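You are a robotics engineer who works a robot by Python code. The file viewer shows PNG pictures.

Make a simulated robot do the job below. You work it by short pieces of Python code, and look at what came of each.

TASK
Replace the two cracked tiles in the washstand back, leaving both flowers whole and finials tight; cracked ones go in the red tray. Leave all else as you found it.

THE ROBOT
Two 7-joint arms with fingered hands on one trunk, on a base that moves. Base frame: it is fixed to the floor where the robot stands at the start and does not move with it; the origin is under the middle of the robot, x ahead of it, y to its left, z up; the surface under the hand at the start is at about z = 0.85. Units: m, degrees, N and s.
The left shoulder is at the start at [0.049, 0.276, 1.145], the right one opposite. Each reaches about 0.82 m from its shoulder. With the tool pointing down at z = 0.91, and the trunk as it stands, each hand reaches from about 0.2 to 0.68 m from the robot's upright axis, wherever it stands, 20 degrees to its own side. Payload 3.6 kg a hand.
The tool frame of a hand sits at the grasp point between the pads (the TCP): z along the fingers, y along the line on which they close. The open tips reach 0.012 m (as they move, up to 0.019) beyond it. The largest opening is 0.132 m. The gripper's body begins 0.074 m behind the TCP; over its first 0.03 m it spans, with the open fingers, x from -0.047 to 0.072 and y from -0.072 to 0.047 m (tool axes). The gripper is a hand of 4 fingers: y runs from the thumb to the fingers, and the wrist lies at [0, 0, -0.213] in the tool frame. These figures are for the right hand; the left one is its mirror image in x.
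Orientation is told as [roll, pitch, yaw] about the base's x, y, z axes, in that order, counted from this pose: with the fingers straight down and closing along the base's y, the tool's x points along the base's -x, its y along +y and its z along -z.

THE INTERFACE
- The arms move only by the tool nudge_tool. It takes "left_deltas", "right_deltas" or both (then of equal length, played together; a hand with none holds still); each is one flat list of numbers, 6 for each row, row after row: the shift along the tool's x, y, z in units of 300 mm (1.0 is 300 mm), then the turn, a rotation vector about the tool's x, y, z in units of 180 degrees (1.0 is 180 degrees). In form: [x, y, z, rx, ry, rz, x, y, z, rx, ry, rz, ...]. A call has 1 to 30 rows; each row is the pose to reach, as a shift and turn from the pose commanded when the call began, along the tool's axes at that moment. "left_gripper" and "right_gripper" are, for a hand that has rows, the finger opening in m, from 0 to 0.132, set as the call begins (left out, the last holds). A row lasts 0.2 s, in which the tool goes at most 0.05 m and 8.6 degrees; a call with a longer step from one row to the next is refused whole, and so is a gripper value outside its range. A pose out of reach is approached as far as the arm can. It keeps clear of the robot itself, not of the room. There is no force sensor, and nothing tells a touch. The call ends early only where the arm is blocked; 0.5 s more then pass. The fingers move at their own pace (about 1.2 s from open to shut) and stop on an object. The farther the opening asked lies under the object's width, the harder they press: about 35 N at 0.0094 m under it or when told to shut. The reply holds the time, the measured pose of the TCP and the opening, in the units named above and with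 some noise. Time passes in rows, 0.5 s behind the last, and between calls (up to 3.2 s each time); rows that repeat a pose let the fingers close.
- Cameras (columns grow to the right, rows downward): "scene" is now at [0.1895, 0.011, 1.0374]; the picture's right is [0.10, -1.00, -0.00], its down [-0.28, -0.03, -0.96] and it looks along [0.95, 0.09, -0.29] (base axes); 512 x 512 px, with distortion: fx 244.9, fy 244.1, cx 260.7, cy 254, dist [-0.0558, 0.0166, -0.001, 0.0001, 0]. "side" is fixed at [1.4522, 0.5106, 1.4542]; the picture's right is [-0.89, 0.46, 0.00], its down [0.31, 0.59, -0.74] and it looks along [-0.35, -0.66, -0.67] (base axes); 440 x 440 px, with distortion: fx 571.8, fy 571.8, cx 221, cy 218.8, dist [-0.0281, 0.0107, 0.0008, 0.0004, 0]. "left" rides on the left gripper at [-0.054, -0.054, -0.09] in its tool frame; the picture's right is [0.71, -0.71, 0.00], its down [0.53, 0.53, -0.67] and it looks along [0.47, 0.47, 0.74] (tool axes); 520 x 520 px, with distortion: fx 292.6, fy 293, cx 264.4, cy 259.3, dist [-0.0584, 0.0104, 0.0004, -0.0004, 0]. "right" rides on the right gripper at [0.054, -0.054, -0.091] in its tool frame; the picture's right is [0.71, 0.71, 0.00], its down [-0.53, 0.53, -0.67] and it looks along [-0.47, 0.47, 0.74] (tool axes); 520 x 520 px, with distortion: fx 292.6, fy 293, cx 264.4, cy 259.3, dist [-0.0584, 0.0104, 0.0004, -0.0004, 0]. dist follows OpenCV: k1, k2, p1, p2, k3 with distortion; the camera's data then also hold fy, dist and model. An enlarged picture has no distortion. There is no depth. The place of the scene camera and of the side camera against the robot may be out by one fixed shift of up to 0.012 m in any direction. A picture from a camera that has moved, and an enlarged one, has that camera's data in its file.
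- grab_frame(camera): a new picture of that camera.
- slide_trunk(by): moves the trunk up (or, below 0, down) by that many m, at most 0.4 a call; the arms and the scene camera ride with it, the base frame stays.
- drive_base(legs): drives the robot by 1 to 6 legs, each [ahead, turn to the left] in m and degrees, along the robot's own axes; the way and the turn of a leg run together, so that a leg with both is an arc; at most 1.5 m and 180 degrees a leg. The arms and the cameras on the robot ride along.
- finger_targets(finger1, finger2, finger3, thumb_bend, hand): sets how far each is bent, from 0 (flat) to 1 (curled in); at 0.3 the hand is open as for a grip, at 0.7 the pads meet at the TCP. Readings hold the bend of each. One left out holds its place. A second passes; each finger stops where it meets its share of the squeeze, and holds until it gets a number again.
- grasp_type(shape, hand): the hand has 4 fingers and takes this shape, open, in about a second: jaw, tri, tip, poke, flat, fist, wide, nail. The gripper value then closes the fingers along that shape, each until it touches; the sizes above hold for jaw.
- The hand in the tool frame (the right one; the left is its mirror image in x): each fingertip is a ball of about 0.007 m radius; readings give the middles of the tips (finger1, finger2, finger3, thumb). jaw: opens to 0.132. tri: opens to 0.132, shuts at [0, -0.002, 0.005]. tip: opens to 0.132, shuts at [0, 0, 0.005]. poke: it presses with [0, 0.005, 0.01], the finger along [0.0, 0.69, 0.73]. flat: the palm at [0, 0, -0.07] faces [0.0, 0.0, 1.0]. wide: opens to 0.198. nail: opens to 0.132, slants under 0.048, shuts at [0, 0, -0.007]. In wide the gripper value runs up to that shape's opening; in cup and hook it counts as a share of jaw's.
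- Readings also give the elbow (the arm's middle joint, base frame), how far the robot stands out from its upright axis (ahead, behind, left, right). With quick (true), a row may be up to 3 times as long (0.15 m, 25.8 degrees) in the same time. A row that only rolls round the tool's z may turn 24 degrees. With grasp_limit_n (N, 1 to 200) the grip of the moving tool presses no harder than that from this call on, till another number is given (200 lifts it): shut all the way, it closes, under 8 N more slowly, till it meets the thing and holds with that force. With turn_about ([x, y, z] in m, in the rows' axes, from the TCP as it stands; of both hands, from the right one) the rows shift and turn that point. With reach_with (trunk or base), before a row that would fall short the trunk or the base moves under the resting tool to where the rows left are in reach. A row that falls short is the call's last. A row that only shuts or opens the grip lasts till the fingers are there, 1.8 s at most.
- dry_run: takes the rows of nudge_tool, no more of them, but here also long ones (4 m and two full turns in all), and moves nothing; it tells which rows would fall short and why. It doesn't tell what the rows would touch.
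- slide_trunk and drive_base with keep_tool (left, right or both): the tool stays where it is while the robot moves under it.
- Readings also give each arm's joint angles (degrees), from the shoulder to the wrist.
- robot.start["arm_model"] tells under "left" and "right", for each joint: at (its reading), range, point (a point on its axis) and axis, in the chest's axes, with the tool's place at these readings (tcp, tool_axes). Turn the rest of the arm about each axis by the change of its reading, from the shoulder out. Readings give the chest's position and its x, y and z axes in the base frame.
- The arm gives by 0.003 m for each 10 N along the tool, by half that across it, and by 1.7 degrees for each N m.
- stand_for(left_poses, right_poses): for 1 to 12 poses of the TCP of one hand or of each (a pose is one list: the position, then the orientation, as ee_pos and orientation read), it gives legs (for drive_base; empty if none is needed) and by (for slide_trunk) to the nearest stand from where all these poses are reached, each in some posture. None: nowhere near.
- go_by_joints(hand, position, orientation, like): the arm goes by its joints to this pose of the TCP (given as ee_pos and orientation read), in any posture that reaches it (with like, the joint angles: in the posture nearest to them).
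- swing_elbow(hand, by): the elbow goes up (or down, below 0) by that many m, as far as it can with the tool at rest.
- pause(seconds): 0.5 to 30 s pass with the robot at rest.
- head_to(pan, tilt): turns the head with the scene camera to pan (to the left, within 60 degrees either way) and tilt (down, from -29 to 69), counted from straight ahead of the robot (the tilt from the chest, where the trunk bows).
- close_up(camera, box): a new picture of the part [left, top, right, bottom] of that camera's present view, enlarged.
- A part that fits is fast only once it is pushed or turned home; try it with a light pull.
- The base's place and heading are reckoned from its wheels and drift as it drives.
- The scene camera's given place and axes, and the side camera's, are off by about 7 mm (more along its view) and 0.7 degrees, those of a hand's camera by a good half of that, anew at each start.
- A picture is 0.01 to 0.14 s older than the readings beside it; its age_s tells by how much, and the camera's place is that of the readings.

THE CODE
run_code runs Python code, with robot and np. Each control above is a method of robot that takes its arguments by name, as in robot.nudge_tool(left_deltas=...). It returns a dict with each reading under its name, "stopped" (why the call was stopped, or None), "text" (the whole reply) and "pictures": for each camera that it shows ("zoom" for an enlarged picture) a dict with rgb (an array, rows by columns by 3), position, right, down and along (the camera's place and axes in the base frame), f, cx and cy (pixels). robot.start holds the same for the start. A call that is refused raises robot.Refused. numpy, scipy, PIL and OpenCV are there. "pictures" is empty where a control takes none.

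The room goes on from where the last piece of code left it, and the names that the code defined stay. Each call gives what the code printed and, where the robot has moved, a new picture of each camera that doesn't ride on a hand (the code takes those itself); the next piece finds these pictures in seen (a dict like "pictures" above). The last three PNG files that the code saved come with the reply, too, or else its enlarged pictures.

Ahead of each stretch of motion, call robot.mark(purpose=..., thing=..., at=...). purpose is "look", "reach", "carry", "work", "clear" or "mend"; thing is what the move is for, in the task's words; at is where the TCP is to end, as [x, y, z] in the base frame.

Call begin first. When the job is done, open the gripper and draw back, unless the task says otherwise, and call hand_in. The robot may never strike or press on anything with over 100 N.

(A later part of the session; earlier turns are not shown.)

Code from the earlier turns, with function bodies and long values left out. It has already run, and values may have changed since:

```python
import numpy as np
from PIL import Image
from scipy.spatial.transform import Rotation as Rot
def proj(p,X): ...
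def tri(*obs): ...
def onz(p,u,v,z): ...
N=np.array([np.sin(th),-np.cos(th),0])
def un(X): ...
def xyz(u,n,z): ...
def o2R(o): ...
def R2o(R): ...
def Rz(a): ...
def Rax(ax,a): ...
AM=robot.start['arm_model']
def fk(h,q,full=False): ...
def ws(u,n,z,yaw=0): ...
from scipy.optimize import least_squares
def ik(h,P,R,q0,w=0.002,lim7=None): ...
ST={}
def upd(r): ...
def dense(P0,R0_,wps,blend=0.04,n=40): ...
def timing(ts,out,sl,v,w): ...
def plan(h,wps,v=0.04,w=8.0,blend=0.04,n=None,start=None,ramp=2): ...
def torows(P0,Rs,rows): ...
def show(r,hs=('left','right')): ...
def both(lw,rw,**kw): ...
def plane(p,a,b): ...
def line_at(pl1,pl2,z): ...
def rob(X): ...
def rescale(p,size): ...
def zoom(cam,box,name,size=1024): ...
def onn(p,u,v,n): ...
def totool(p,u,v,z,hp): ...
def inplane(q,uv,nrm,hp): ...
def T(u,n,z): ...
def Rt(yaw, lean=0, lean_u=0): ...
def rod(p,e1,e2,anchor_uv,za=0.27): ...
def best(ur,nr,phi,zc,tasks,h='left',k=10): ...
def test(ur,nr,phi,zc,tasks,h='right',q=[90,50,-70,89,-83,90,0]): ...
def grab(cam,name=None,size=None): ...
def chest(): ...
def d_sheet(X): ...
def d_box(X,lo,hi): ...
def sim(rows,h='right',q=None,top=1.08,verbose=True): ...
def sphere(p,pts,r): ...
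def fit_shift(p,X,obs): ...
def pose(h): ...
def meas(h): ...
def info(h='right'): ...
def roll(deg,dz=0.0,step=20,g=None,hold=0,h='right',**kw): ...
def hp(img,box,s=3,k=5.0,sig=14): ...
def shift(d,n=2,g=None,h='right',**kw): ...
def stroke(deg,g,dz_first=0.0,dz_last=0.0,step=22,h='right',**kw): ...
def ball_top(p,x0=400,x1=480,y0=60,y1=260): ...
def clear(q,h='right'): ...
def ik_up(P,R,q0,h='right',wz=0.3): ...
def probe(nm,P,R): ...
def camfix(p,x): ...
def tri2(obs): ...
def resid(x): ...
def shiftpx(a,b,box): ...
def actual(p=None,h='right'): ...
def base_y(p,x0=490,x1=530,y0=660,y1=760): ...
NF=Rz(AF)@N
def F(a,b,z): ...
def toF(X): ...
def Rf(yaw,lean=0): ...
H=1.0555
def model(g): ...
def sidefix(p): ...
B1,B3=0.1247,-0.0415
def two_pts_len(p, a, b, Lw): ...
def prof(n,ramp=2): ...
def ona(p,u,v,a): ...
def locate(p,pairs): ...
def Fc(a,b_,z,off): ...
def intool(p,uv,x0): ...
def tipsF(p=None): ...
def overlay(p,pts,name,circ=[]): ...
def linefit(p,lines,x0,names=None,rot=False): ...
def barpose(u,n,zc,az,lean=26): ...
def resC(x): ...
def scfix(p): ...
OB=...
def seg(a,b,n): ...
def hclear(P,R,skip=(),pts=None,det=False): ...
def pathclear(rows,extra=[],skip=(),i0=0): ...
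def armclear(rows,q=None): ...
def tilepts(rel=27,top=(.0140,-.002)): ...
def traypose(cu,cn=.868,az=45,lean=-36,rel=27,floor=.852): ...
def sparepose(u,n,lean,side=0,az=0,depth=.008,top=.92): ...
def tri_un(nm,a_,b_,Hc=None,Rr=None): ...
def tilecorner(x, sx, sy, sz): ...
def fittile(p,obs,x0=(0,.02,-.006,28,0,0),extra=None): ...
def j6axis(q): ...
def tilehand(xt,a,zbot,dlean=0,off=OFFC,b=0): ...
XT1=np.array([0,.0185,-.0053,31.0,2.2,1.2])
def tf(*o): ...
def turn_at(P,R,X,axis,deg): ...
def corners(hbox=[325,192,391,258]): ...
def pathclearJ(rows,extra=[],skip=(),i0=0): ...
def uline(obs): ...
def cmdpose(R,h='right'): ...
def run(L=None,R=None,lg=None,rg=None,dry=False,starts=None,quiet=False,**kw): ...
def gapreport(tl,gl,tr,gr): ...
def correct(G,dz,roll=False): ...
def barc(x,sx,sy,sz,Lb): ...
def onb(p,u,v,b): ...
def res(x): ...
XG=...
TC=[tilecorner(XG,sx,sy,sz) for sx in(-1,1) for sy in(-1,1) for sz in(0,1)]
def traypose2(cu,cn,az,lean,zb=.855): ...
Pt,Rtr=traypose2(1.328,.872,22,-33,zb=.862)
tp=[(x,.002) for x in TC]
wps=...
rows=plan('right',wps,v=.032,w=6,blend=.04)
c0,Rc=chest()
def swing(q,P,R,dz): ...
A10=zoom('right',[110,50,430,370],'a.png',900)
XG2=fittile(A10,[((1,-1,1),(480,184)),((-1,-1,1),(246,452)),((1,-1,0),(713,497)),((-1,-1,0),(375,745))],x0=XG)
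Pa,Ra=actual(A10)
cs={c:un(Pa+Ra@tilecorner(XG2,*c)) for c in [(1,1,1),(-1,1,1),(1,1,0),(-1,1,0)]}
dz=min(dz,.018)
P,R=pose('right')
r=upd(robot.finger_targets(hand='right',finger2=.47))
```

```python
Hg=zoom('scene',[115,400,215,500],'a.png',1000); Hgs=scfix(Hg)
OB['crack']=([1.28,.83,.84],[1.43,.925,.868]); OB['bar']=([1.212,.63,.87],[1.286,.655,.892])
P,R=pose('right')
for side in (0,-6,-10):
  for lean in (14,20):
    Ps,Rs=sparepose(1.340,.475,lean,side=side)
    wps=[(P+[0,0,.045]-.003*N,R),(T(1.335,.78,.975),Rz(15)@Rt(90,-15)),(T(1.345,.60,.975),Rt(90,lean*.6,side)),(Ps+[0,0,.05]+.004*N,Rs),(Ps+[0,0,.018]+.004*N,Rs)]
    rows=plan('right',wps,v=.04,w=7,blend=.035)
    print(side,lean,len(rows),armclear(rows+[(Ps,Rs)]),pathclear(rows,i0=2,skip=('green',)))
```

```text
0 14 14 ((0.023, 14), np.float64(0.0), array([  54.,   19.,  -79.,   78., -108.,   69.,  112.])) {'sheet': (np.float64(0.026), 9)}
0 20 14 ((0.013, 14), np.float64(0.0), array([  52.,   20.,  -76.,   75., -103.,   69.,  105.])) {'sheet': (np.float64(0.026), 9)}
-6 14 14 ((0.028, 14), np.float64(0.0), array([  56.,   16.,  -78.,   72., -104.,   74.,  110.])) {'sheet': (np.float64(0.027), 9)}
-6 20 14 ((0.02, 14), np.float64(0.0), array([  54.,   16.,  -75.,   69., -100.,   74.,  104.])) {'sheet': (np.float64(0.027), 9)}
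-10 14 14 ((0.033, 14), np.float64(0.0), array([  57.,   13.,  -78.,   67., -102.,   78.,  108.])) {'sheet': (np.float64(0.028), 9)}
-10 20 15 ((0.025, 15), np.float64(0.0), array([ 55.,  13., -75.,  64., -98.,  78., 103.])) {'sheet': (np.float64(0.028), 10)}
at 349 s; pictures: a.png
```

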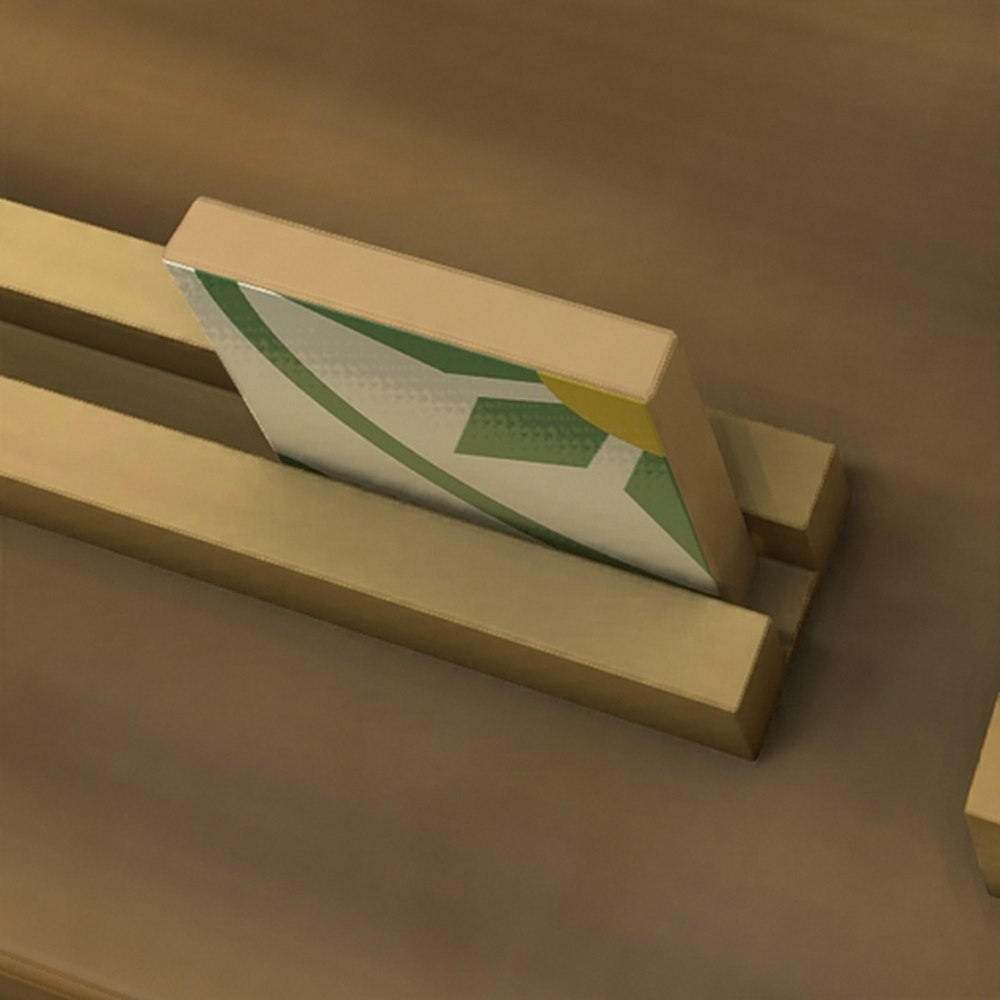

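```python
cs=[un(onz(Hgs,*uv,.92)) for uv in [(200,197),(678,333),(650,402),(163,261)]]; print(np.round(cs,4),np.mean(cs,0))
Ps,Rs=sparepose(1.340,.475,14)
wps=[(P+[0,0,.045]-.003*N,R),(T(1.340,.78,.975),Rz(15)@Rt(90,-15)),(T(1.35,.60,.975),Rt(90,8)),(Ps+[0,0,.05]+.004*N,Rs),(Ps+[0,0,.018]+.004*N,Rs)]
first=[(P+[0,0,.008]-.001*N,R)]
rows=first+plan('right',wps,v=.04,w=7,blend=.035,start=first[-1])
r=run(R=rows,dry=True)
if r.get('every row is in reach'):
    robot.mark(purpose='reach',thing='green spare tile',at=[float(x) for x in Ps])
    run(R=rows,quiet=True,grasp_limit_n=24); info(); print(clear(ST['right_joint angles']),ST['right_bend'])
    A12=zoom('right',[130,90,400,360],'a.png',900); H12=zoom('scene',[100,350,230,480],'b.png',1000)
```

```text
[[1.375  0.479  0.92  ]
 [1.3057 0.4789 0.92  ]
 [1.3054 0.4714 0.92  ]
 [1.3746 0.4715 0.92  ]] [1.3402 0.4752 0.92  ]
15 rows: every row is in reach
at 349 s; pictures: scene, side
```

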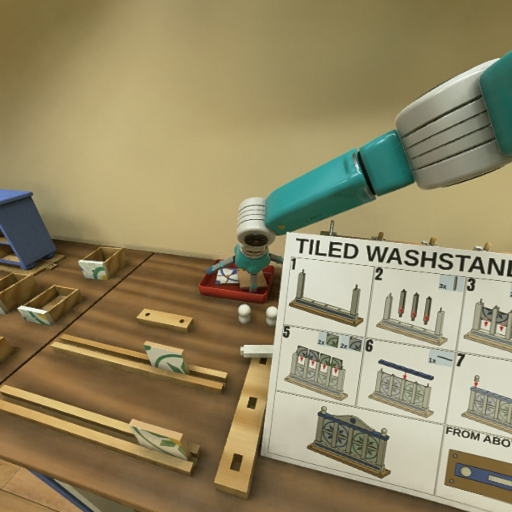

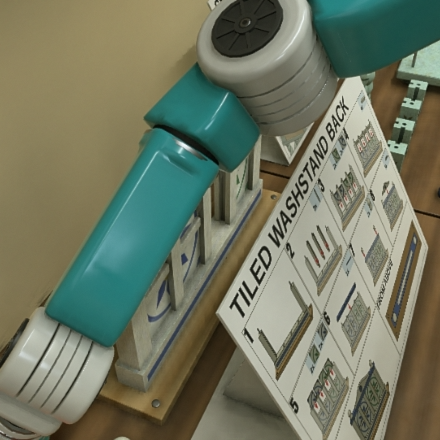

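```python
print({k:v for k,v in r.items() if k not in('pictures','text') and 'finger' not in k})
robot.mark(purpose='reach',thing='green spare tile',at=[float(x) for x in Ps])
run(R=rows,quiet=True,grasp_limit_n=24); info(); print(clear(ST['right_joint angles']),ST['right_bend'])
A12=zoom('right',[130,90,400,360],'a.png',900); H12=zoom('scene',[100,350,230,480],'b.png',1000)
```

```text
{'stopped': None, 'every row is in reach': ''}
 cmd [1.34   0.4928 0.925 ] meas-cmd [ 0.0023  0.0001 -0.0001] cam in cmd tool [ 0.0514 -0.0541 -0.09  ] along [-0.4778  0.4663  0.7445] right [0.704  0.7101 0.0071]
 tips [[0.0977, 0.0009, -0.0129], [0.0001, 0.0463, 0.007], [-0.0988, -0.0003, -0.0116], [-0.0005, 0.0049, -0.0045]] open 0.0837 j [53.3, 20.4, -75.0, 81.2, -109.8, 72.7, 112.3]
(np.float64(0.023), array([1.08, 0.64, 1.21])) [0.01, 0.46, 0.0, 0.77]
at 353 s; pictures: scene, side, a.png, b.png
```

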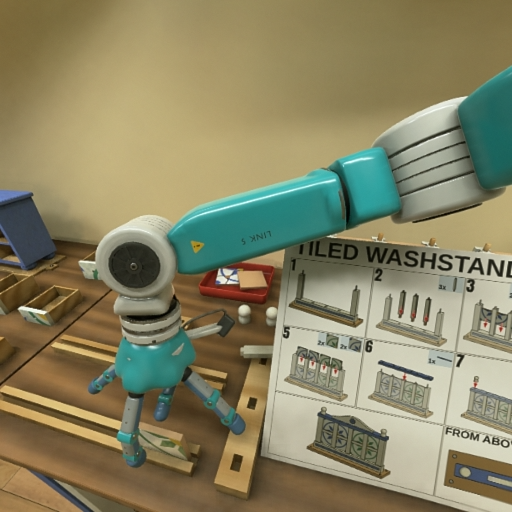

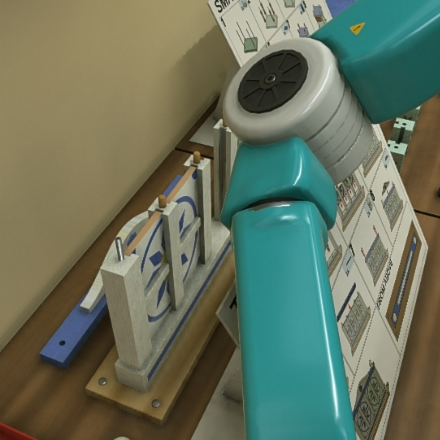

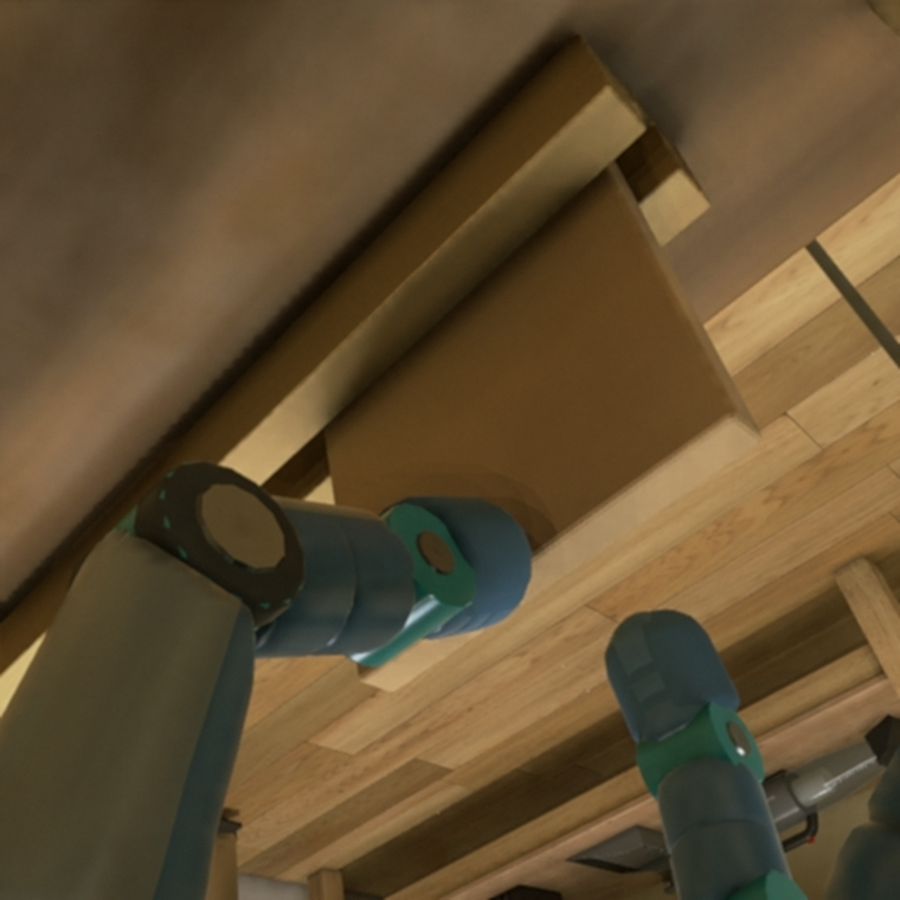

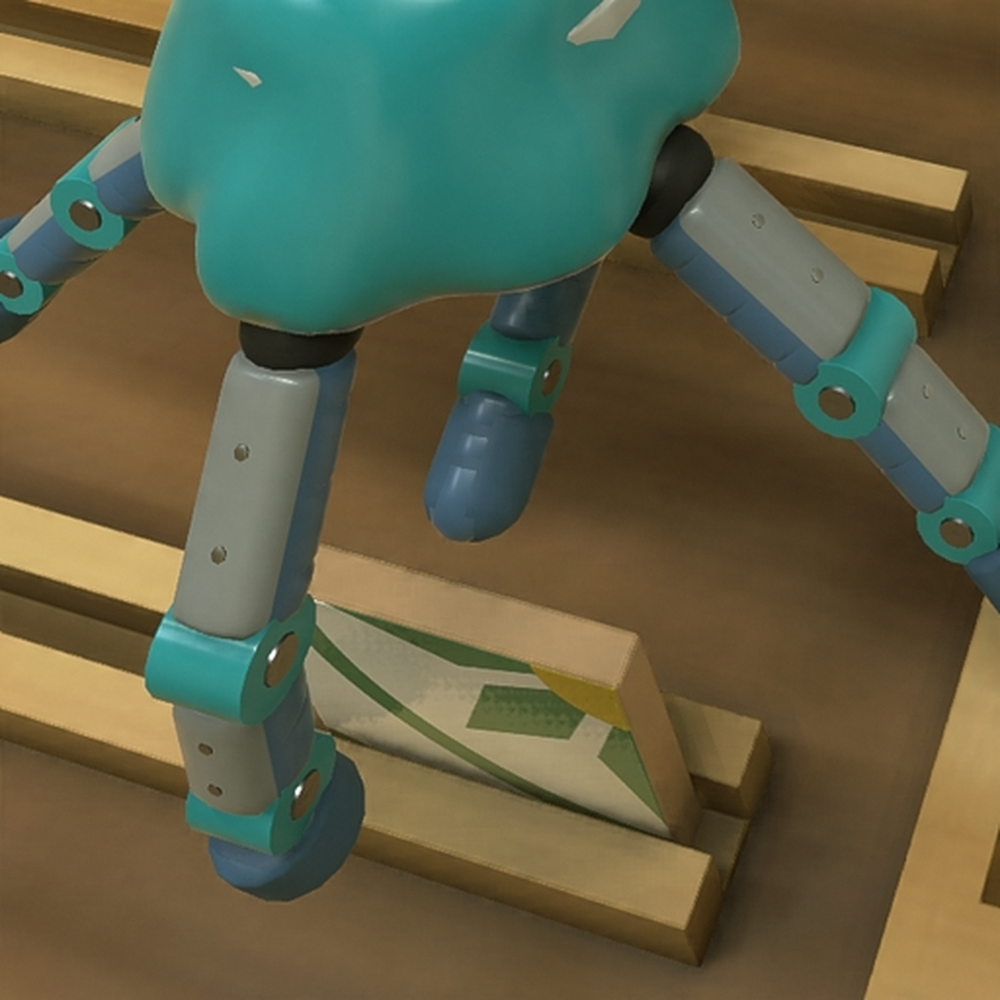

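```python
a_,b_=two_pts_len(A12,(732,415),(359,677),.0688); print(un(a_),un(b_),un((a_+b_)/2))
a2,b2=two_pts_len(A12,(759,438),(391,692),.0688); print(un(a2),un(b2),un((a2+b2)/2))
print(un(onz(A12,732,415,.92)),un(onz(A12,359,677,.92)))
Pa,Ra=actual(A12); print('TCP',un(Pa),[un(Pa+Ra@np.array(t)).tolist() for t in ST['right_fingertips']])
print('plan',un(Ps)); print('blue grasp',un(F(.4423,-.1853,.9082)),'hover',un(F(.4414,-.1768,.925)))
X,e=tri((A12,732,415),(scfix(H12),638,634)); print(un(X),e)
X,e=tri((A12,759,438),(scfix(H12),617,688)); print(un(X),e)
```

```text
[1.3097 0.4761 0.9198] [1.3785 0.4767 0.9198] [1.3441 0.4764 0.9198]
[1.3093 0.4707 0.9208] [1.3781 0.4703 0.9208] [1.3437 0.4705 0.9208]
[1.3097 0.4763 0.92  ] [1.3783 0.4769 0.92  ]
TCP [1.343  0.4931 0.9245] [[1.2452631512760457, 0.4950869491405145, 0.9367697684886649], [1.3429836763013345, 0.4464261578020925, 0.9286607380225415], [1.441767034327, 0.4962521062792386, 0.9362734271352032], [1.3435093351744956, 0.48937139642957794, 0.9300750088514174]]
plan [1.34   0.4888 0.907 ]
blue grasp [1.4292 0.5963 0.9082] hover [1.4282 0.6048 0.925 ]
[1.3075 0.4786 0.9213] [0.0018, 0.0018]
[1.3074 0.4714 0.9206] [0.0019, 0.0019]
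at 353 s; pictures: none, as the robot has not moved
```

```python
Pg=T(1.3405,.4865,.908)
run(R=[(T(1.340,.4918,.919),Rs),(T(1.3403,.4895,.911),Rs),(T(1.3405,.4872,.9083),Rs),(Pg,Rs)],quiet=True,grasp_limit_n=24)
r=upd(robot.finger_targets(hand='right',finger2=.7)); print(ST['right_bend'],np.array(ST['right_fingertips']).round(4).tolist())
A13=zoom('right',[130,90,400,360],'a.png',900); H13=zoom('scene',[100,370,230,500],'b.png',1000); print(clear(ST['right_joint angles']))
```

```text
[0.01, 0.6, 0.0, 0.76] [[0.0977, 0.0009, -0.0129], [0.0004, 0.0197, 0.0092], [-0.0988, -0.0003, -0.0116], [-0.0005, 0.0049, -0.0045]]
(np.float64(0.018), array([1.08, 0.63, 1.2 ]))
at 355 s; pictures: scene, side, a.png, b.png
```

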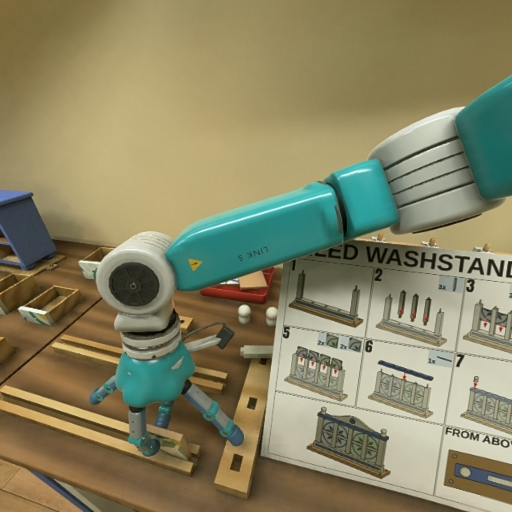

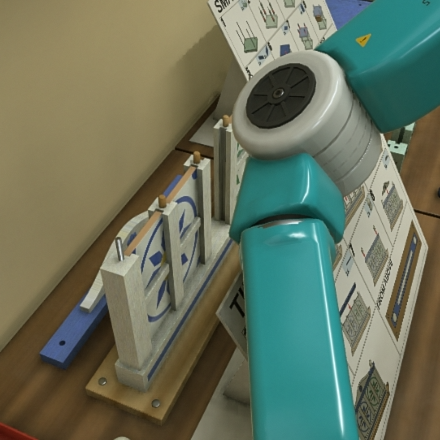

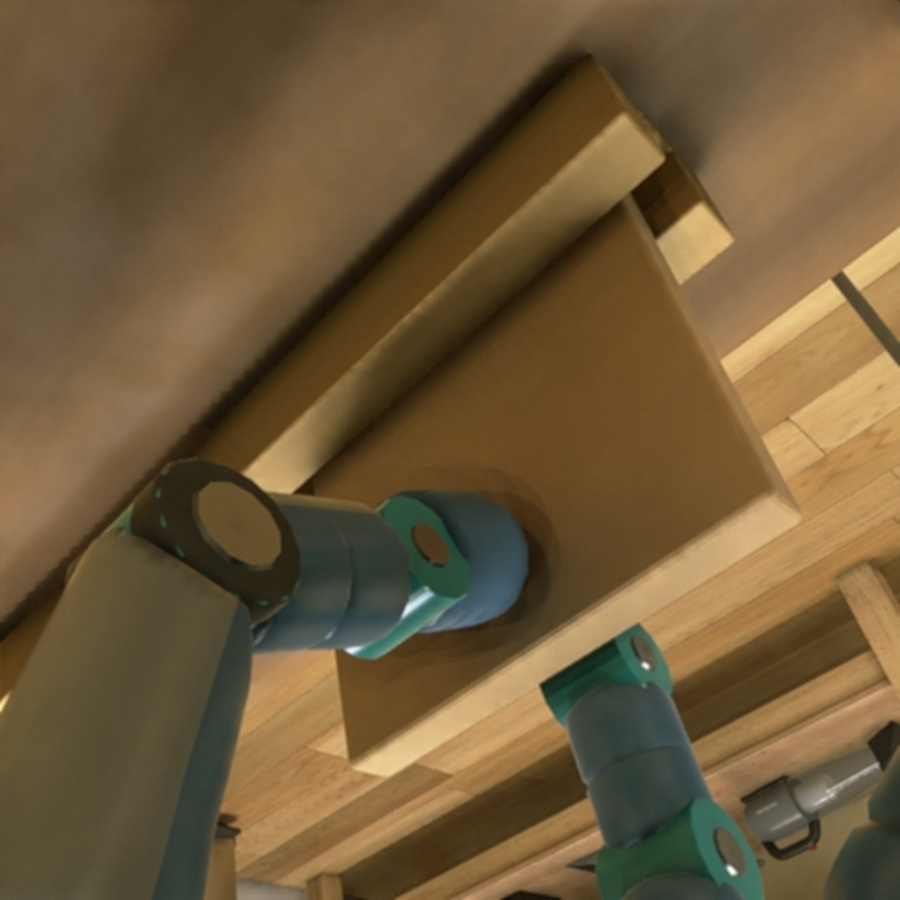

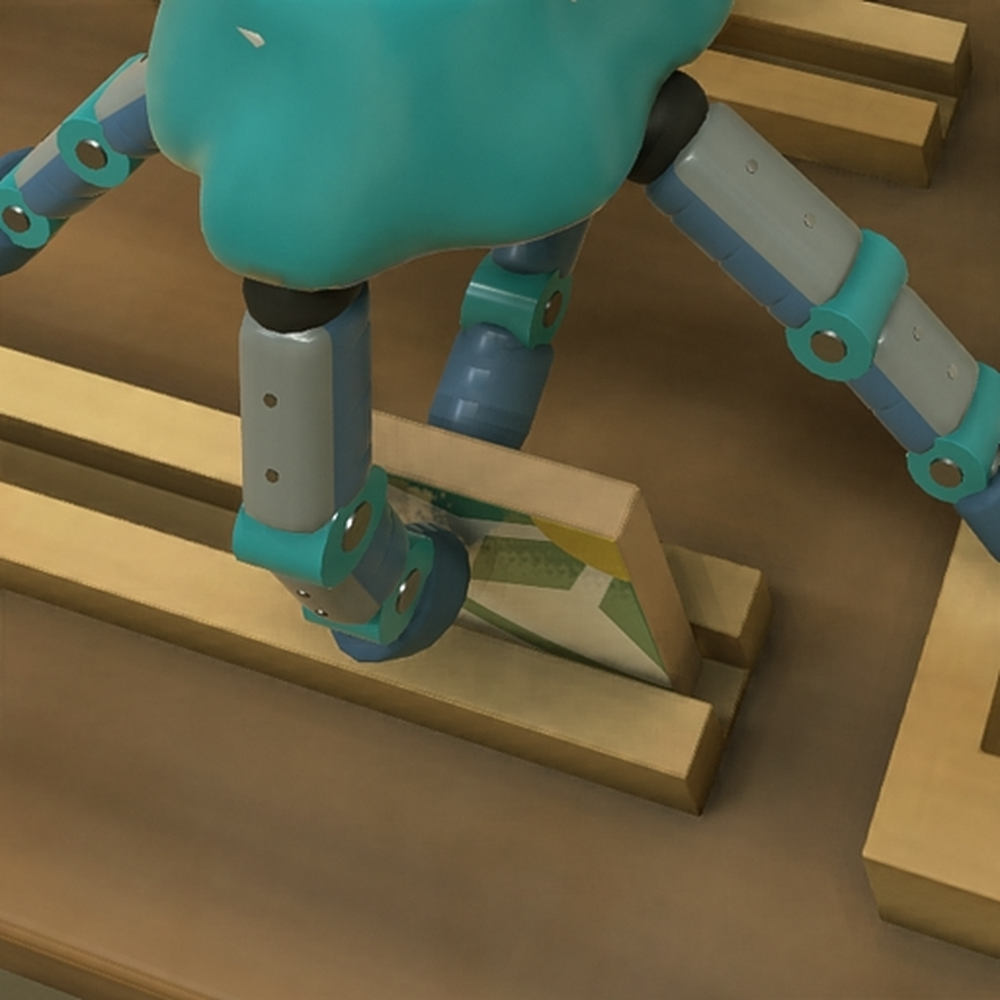

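```python
robot.mark(purpose='carry',thing='green spare tile',at=[float(x) for x in F(B3+.003,.0113,.951)])
P,R=pose('right')
run(R=[(P+[0,0,z],R) for z in (0,0,.003,.008,.015,.024,.034,.040)],quiet=True); print(ST['right_bend'],np.array(ST['right_fingertips']).round(4).tolist())
A14=zoom('right',[130,90,400,360],'a.png',900); H14=zoom('scene',[100,350,230,480],'b.png',1000)
```

```text
[0.01, 0.62, 0.0, 0.76] [[0.0977, 0.0009, -0.0129], [-0.0001, 0.0169, 0.0094], [-0.0988, -0.0003, -0.0116], [0.0004, 0.0038, -0.0033]]
at 357 s; pictures: scene, side, a.png, b.png
```

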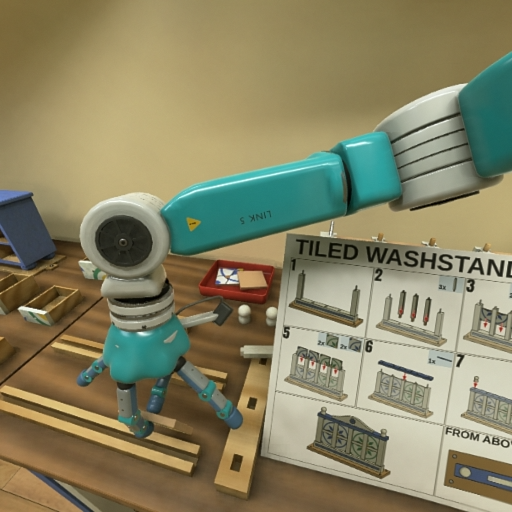

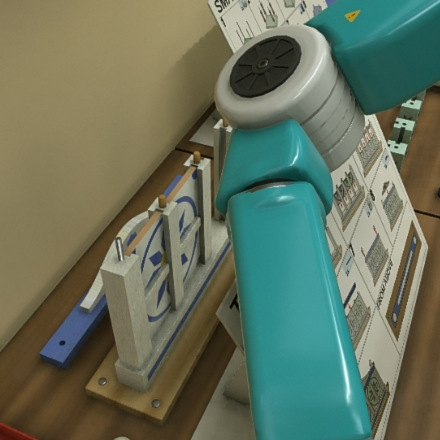

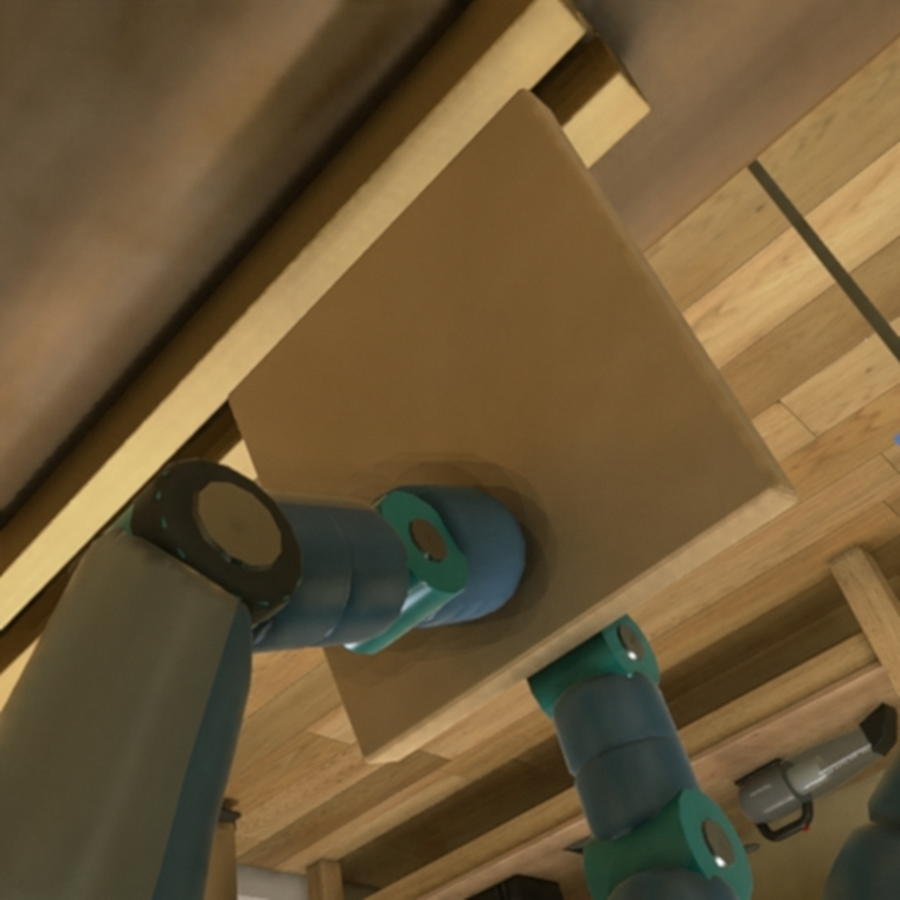

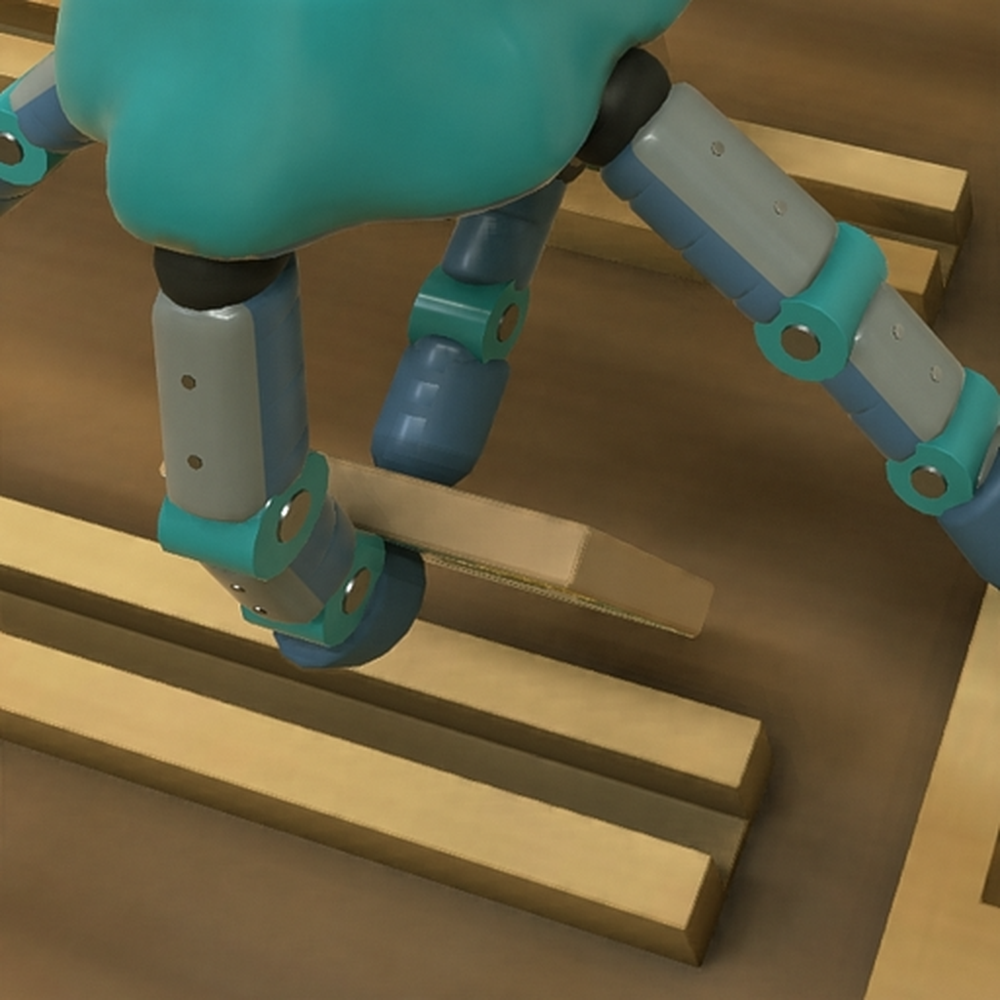

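```python
XT3=fittile(A14,[((1,-1,1),(524,88)),((-1,-1,1),(229,401)),((1,-1,0),(779,483)),((-1,-1,0),(365,762)),((1,1,0),(799,495)),((-1,1,0),(399,762))])
Ph,Rh=tilehand(XT3,B3,H+.012); print(toF(Ph),np.degrees(np.arcsin(Rh[2,1])))
print('bay1 ref',toF(tilehand(XT1,B1,H+.004)[0]))
del OB['green']
P,R=pose('right')
tp=[(tilecorner(XT3,sx,sy,sz),.002) for sx in(-1,1) for sy in(-1,1) for sz in(0,1)]
wps=[(T(1.338,.53,1.0),Rt(90,16)),(T(1.33,.66,1.06),Rt(90,22)),(T(1.29,.765,1.17),Rf(90,26)),(T(1.08,.78,1.175),Rf(90,29)),(Ph+[0,0,.05],Rh),(Ph,Rh)]
rows=plan('right',wps,v=.036,w=6,blend=.04)
print(len(rows),armclear(rows),pathclear(rows,extra=tp)); q=sim(rows); r=run(R=rows,dry=True)
```

```text
tile in tool [ 1.  18.6 -6.2] angles [30.64 -0.9  -0.42] res 2.2
[-0.0377  0.0083  1.1193] 30.636239434979533
bay1 ref [0.1283 0.0086 1.112 ]
23 ((0.035, 0), np.float64(0.0), array([ 34.,  91., -50.,  87., -63.,  94.,  47.])) {'sheet': (np.float64(0.015), 4), 'wall': (0.014, 21), 'frame': (-0.002, 21)}
end q [ 34.  91. -50.  87. -63.  94.  47.] elbow [0.7617 0.6905 1.3882] {'reach': (-0.0, 22), 'ang': (-0.0, 22), 'jmargin': (11.45, 12), 'upper-sheet': (0.035, 0), 'fore-sheet': (0.032, 0), 'fore-wall': (0.018, 21), 'hand-wall': (0.039, 20), 'cam-wall': (0.039, 22)}
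23 rows: every row is in reach
at 357 s; pictures: scene, side
```

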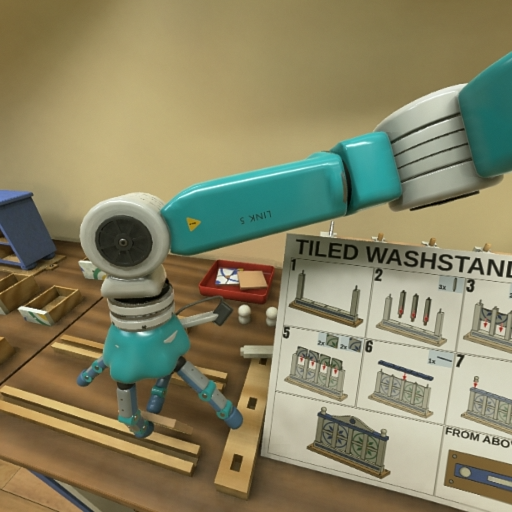

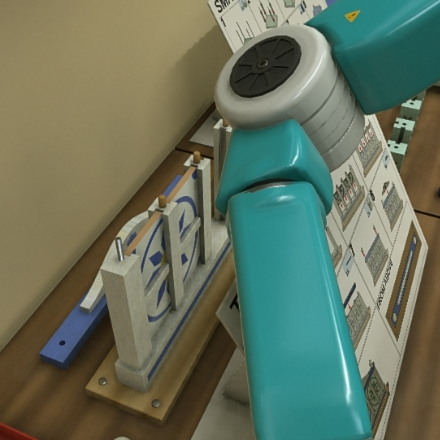

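```python
Ph2=Ph+.002*NF; Ph2[2]=1.1095
wps=[(T(1.345,.53,1.0),Rt(90,16)),(T(1.345,.67,1.06),Rt(90,22)),(T(1.29,.765,1.17),Rf(90,26)),(T(1.08,.78,1.175),Rf(90,29)),(Ph2+[0,0,.06],Rh),(Ph2+[0,0,.004],Rh)]
rows=plan('right',wps,v=.036,w=6,blend=.035)+[(Ph2,Rh)]
print(len(rows),pathclear(rows,extra=tp)); print([toF(p_).round(4).tolist() for p_,_ in rows[-5:]])
r=run(R=rows,dry=True)
if 'every row is in reach' in r:
    run(R=rows,quiet=True); info()
    A15=zoom('right',[130,90,400,360],'a.png',900); H15=zoom('scene',[415,175,505,265],'b.png',1200); D15=zoom('side',[165,85,255,175],'c.png',1080)
```

```text
24 {'sheet': (np.float64(0.026), 4), 'wall': (0.012, 21), 'frame': (-0.002, 21)}
[[-0.0108, 0.0086, 1.1702], [-0.0369, 0.0103, 1.1493], [-0.0377, 0.0103, 1.1255], [-0.0377, 0.0103, 1.1135], [-0.0377, 0.0103, 1.1095]]
24 rows: every row is in reach
 cmd [0.9472 0.7869 1.1095] meas-cmd [ 0.0015 -0.0003 -0.0006] cam in cmd tool [ 0.0533 -0.0532 -0.09  ] along [-0.4795  0.4714  0.7402] right [0.7055 0.7087 0.0054]
 tips [[0.0977, 0.0009, -0.0129], [-0.0001, 0.0169, 0.0094], [-0.0988, -0.0003, -0.0116], [0.0004, 0.0038, -0.0033]] open 0.0837 j [32.3, 89.8, -48.8, 86.3, -64.0, 93.3, 46.9]
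at 362 s; pictures: scene, side, a.png, b.png, c.png
```

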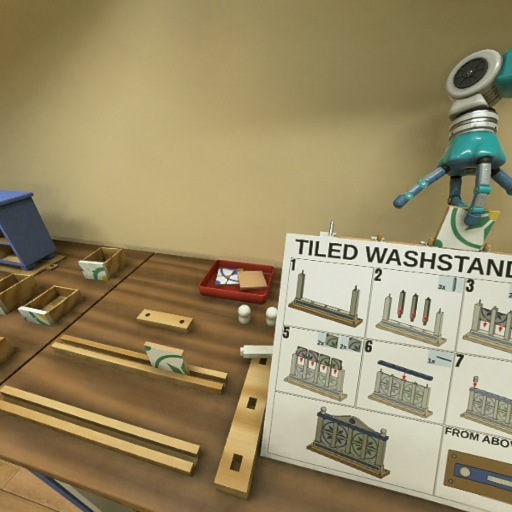

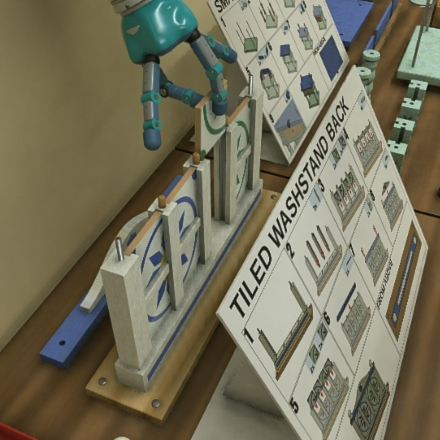

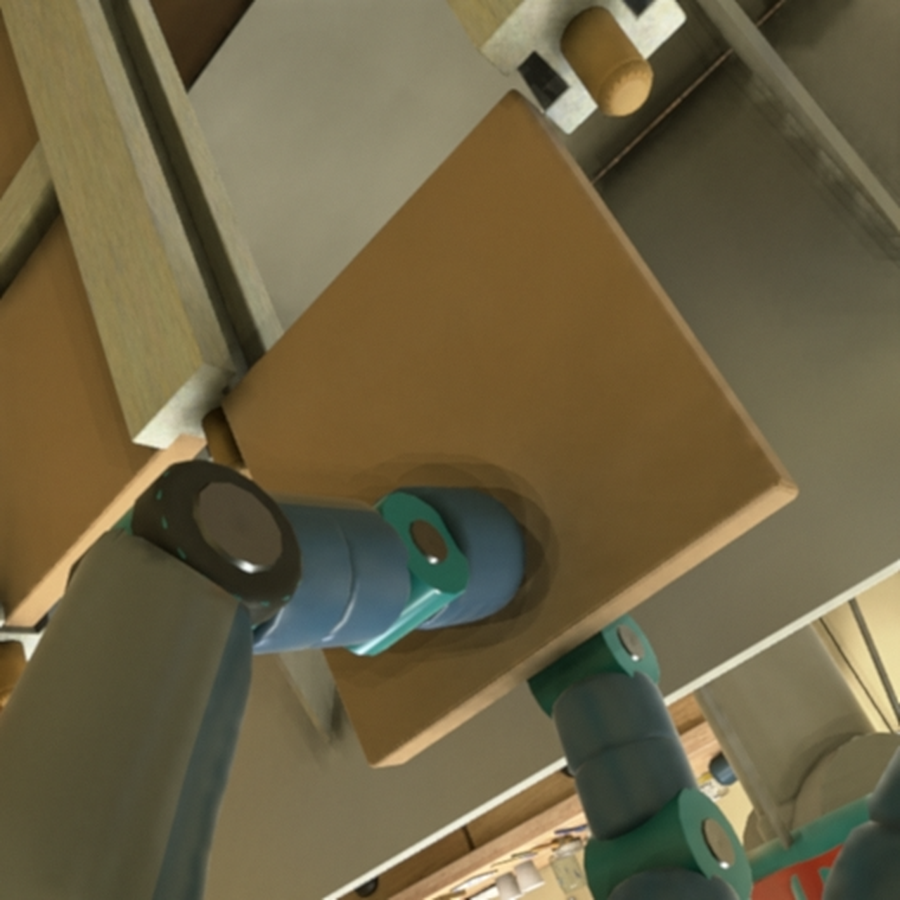

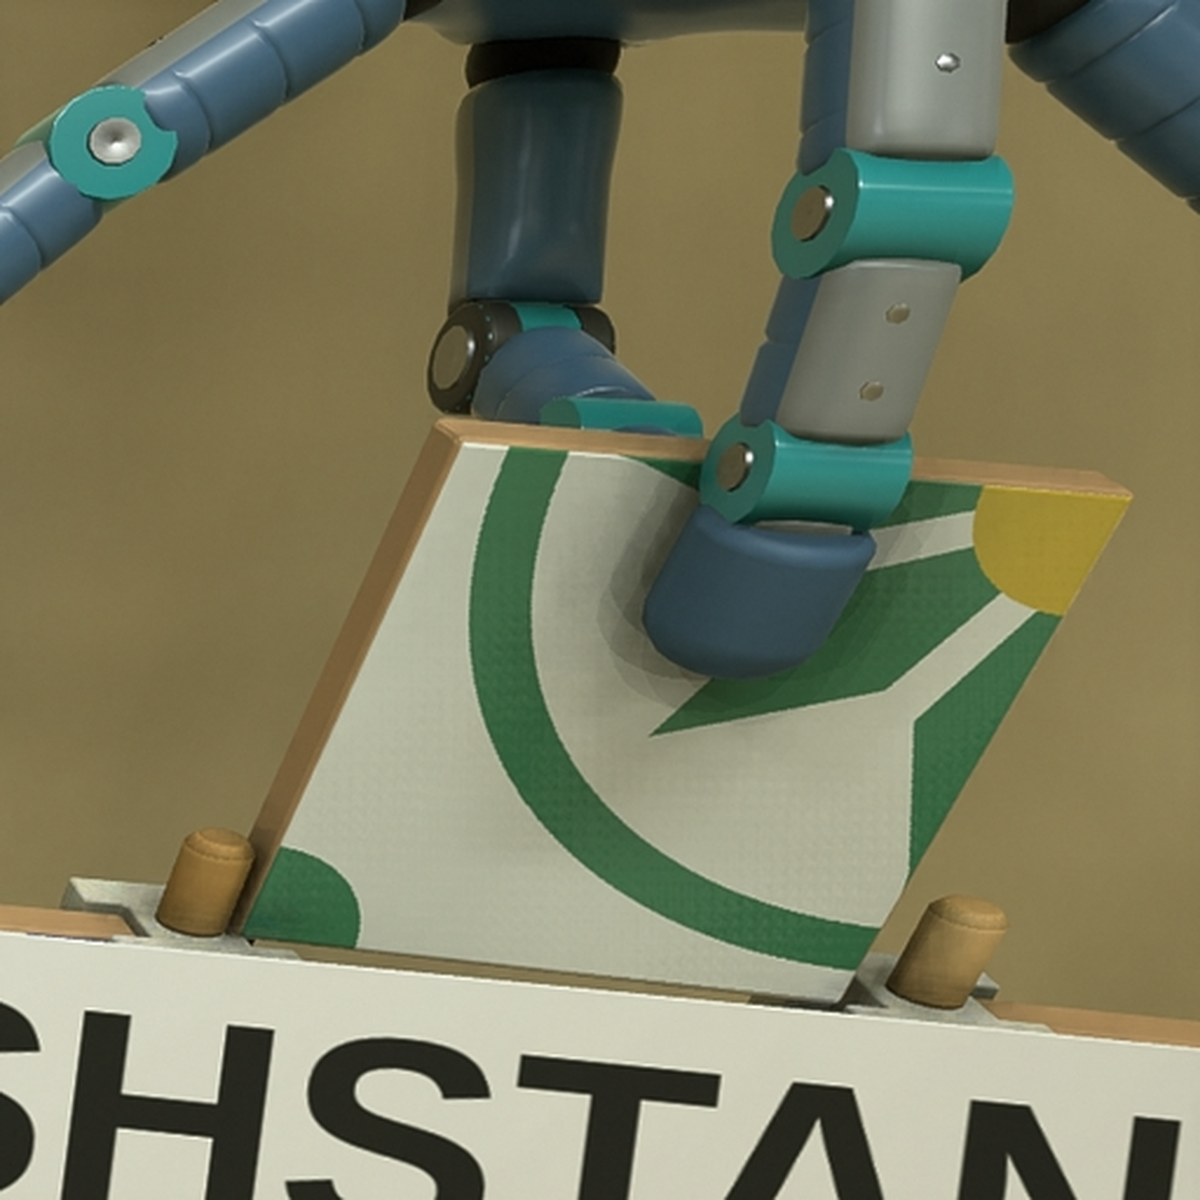

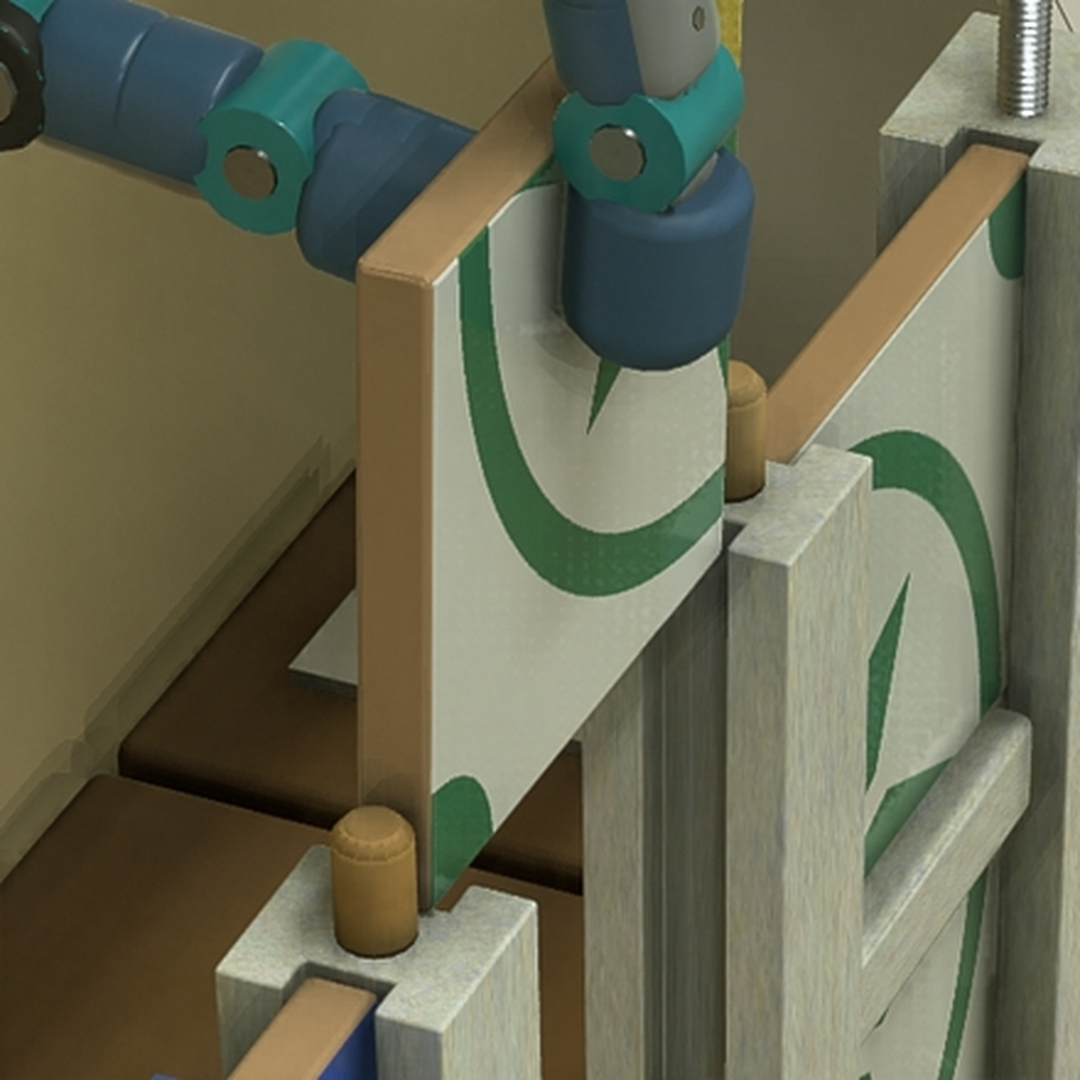

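```python
def corners3():
    Hh=zoom('scene',[422,205,492,275],None,1400); Hc=dict(Hh); 
    Image.fromarray(Hh['rgb'][450:1050]).save('h.png')
    Db=zoom('side',[175,135,225,185],None,700); Da=zoom('side',[200,103,250,153],None,700)
    Image.fromarray(np.concatenate([Db['rgb'],Da['rgb']],1)).save('s.png'); return scfix(Hh),sidefix(Db),sidefix(Da)
Hh,Db,Da=corners3()
A16=zoom('right',[170,70,340,240],'a.png',1100)
```

```text
at 362 s; pictures: h.png, s.png, a.png
```

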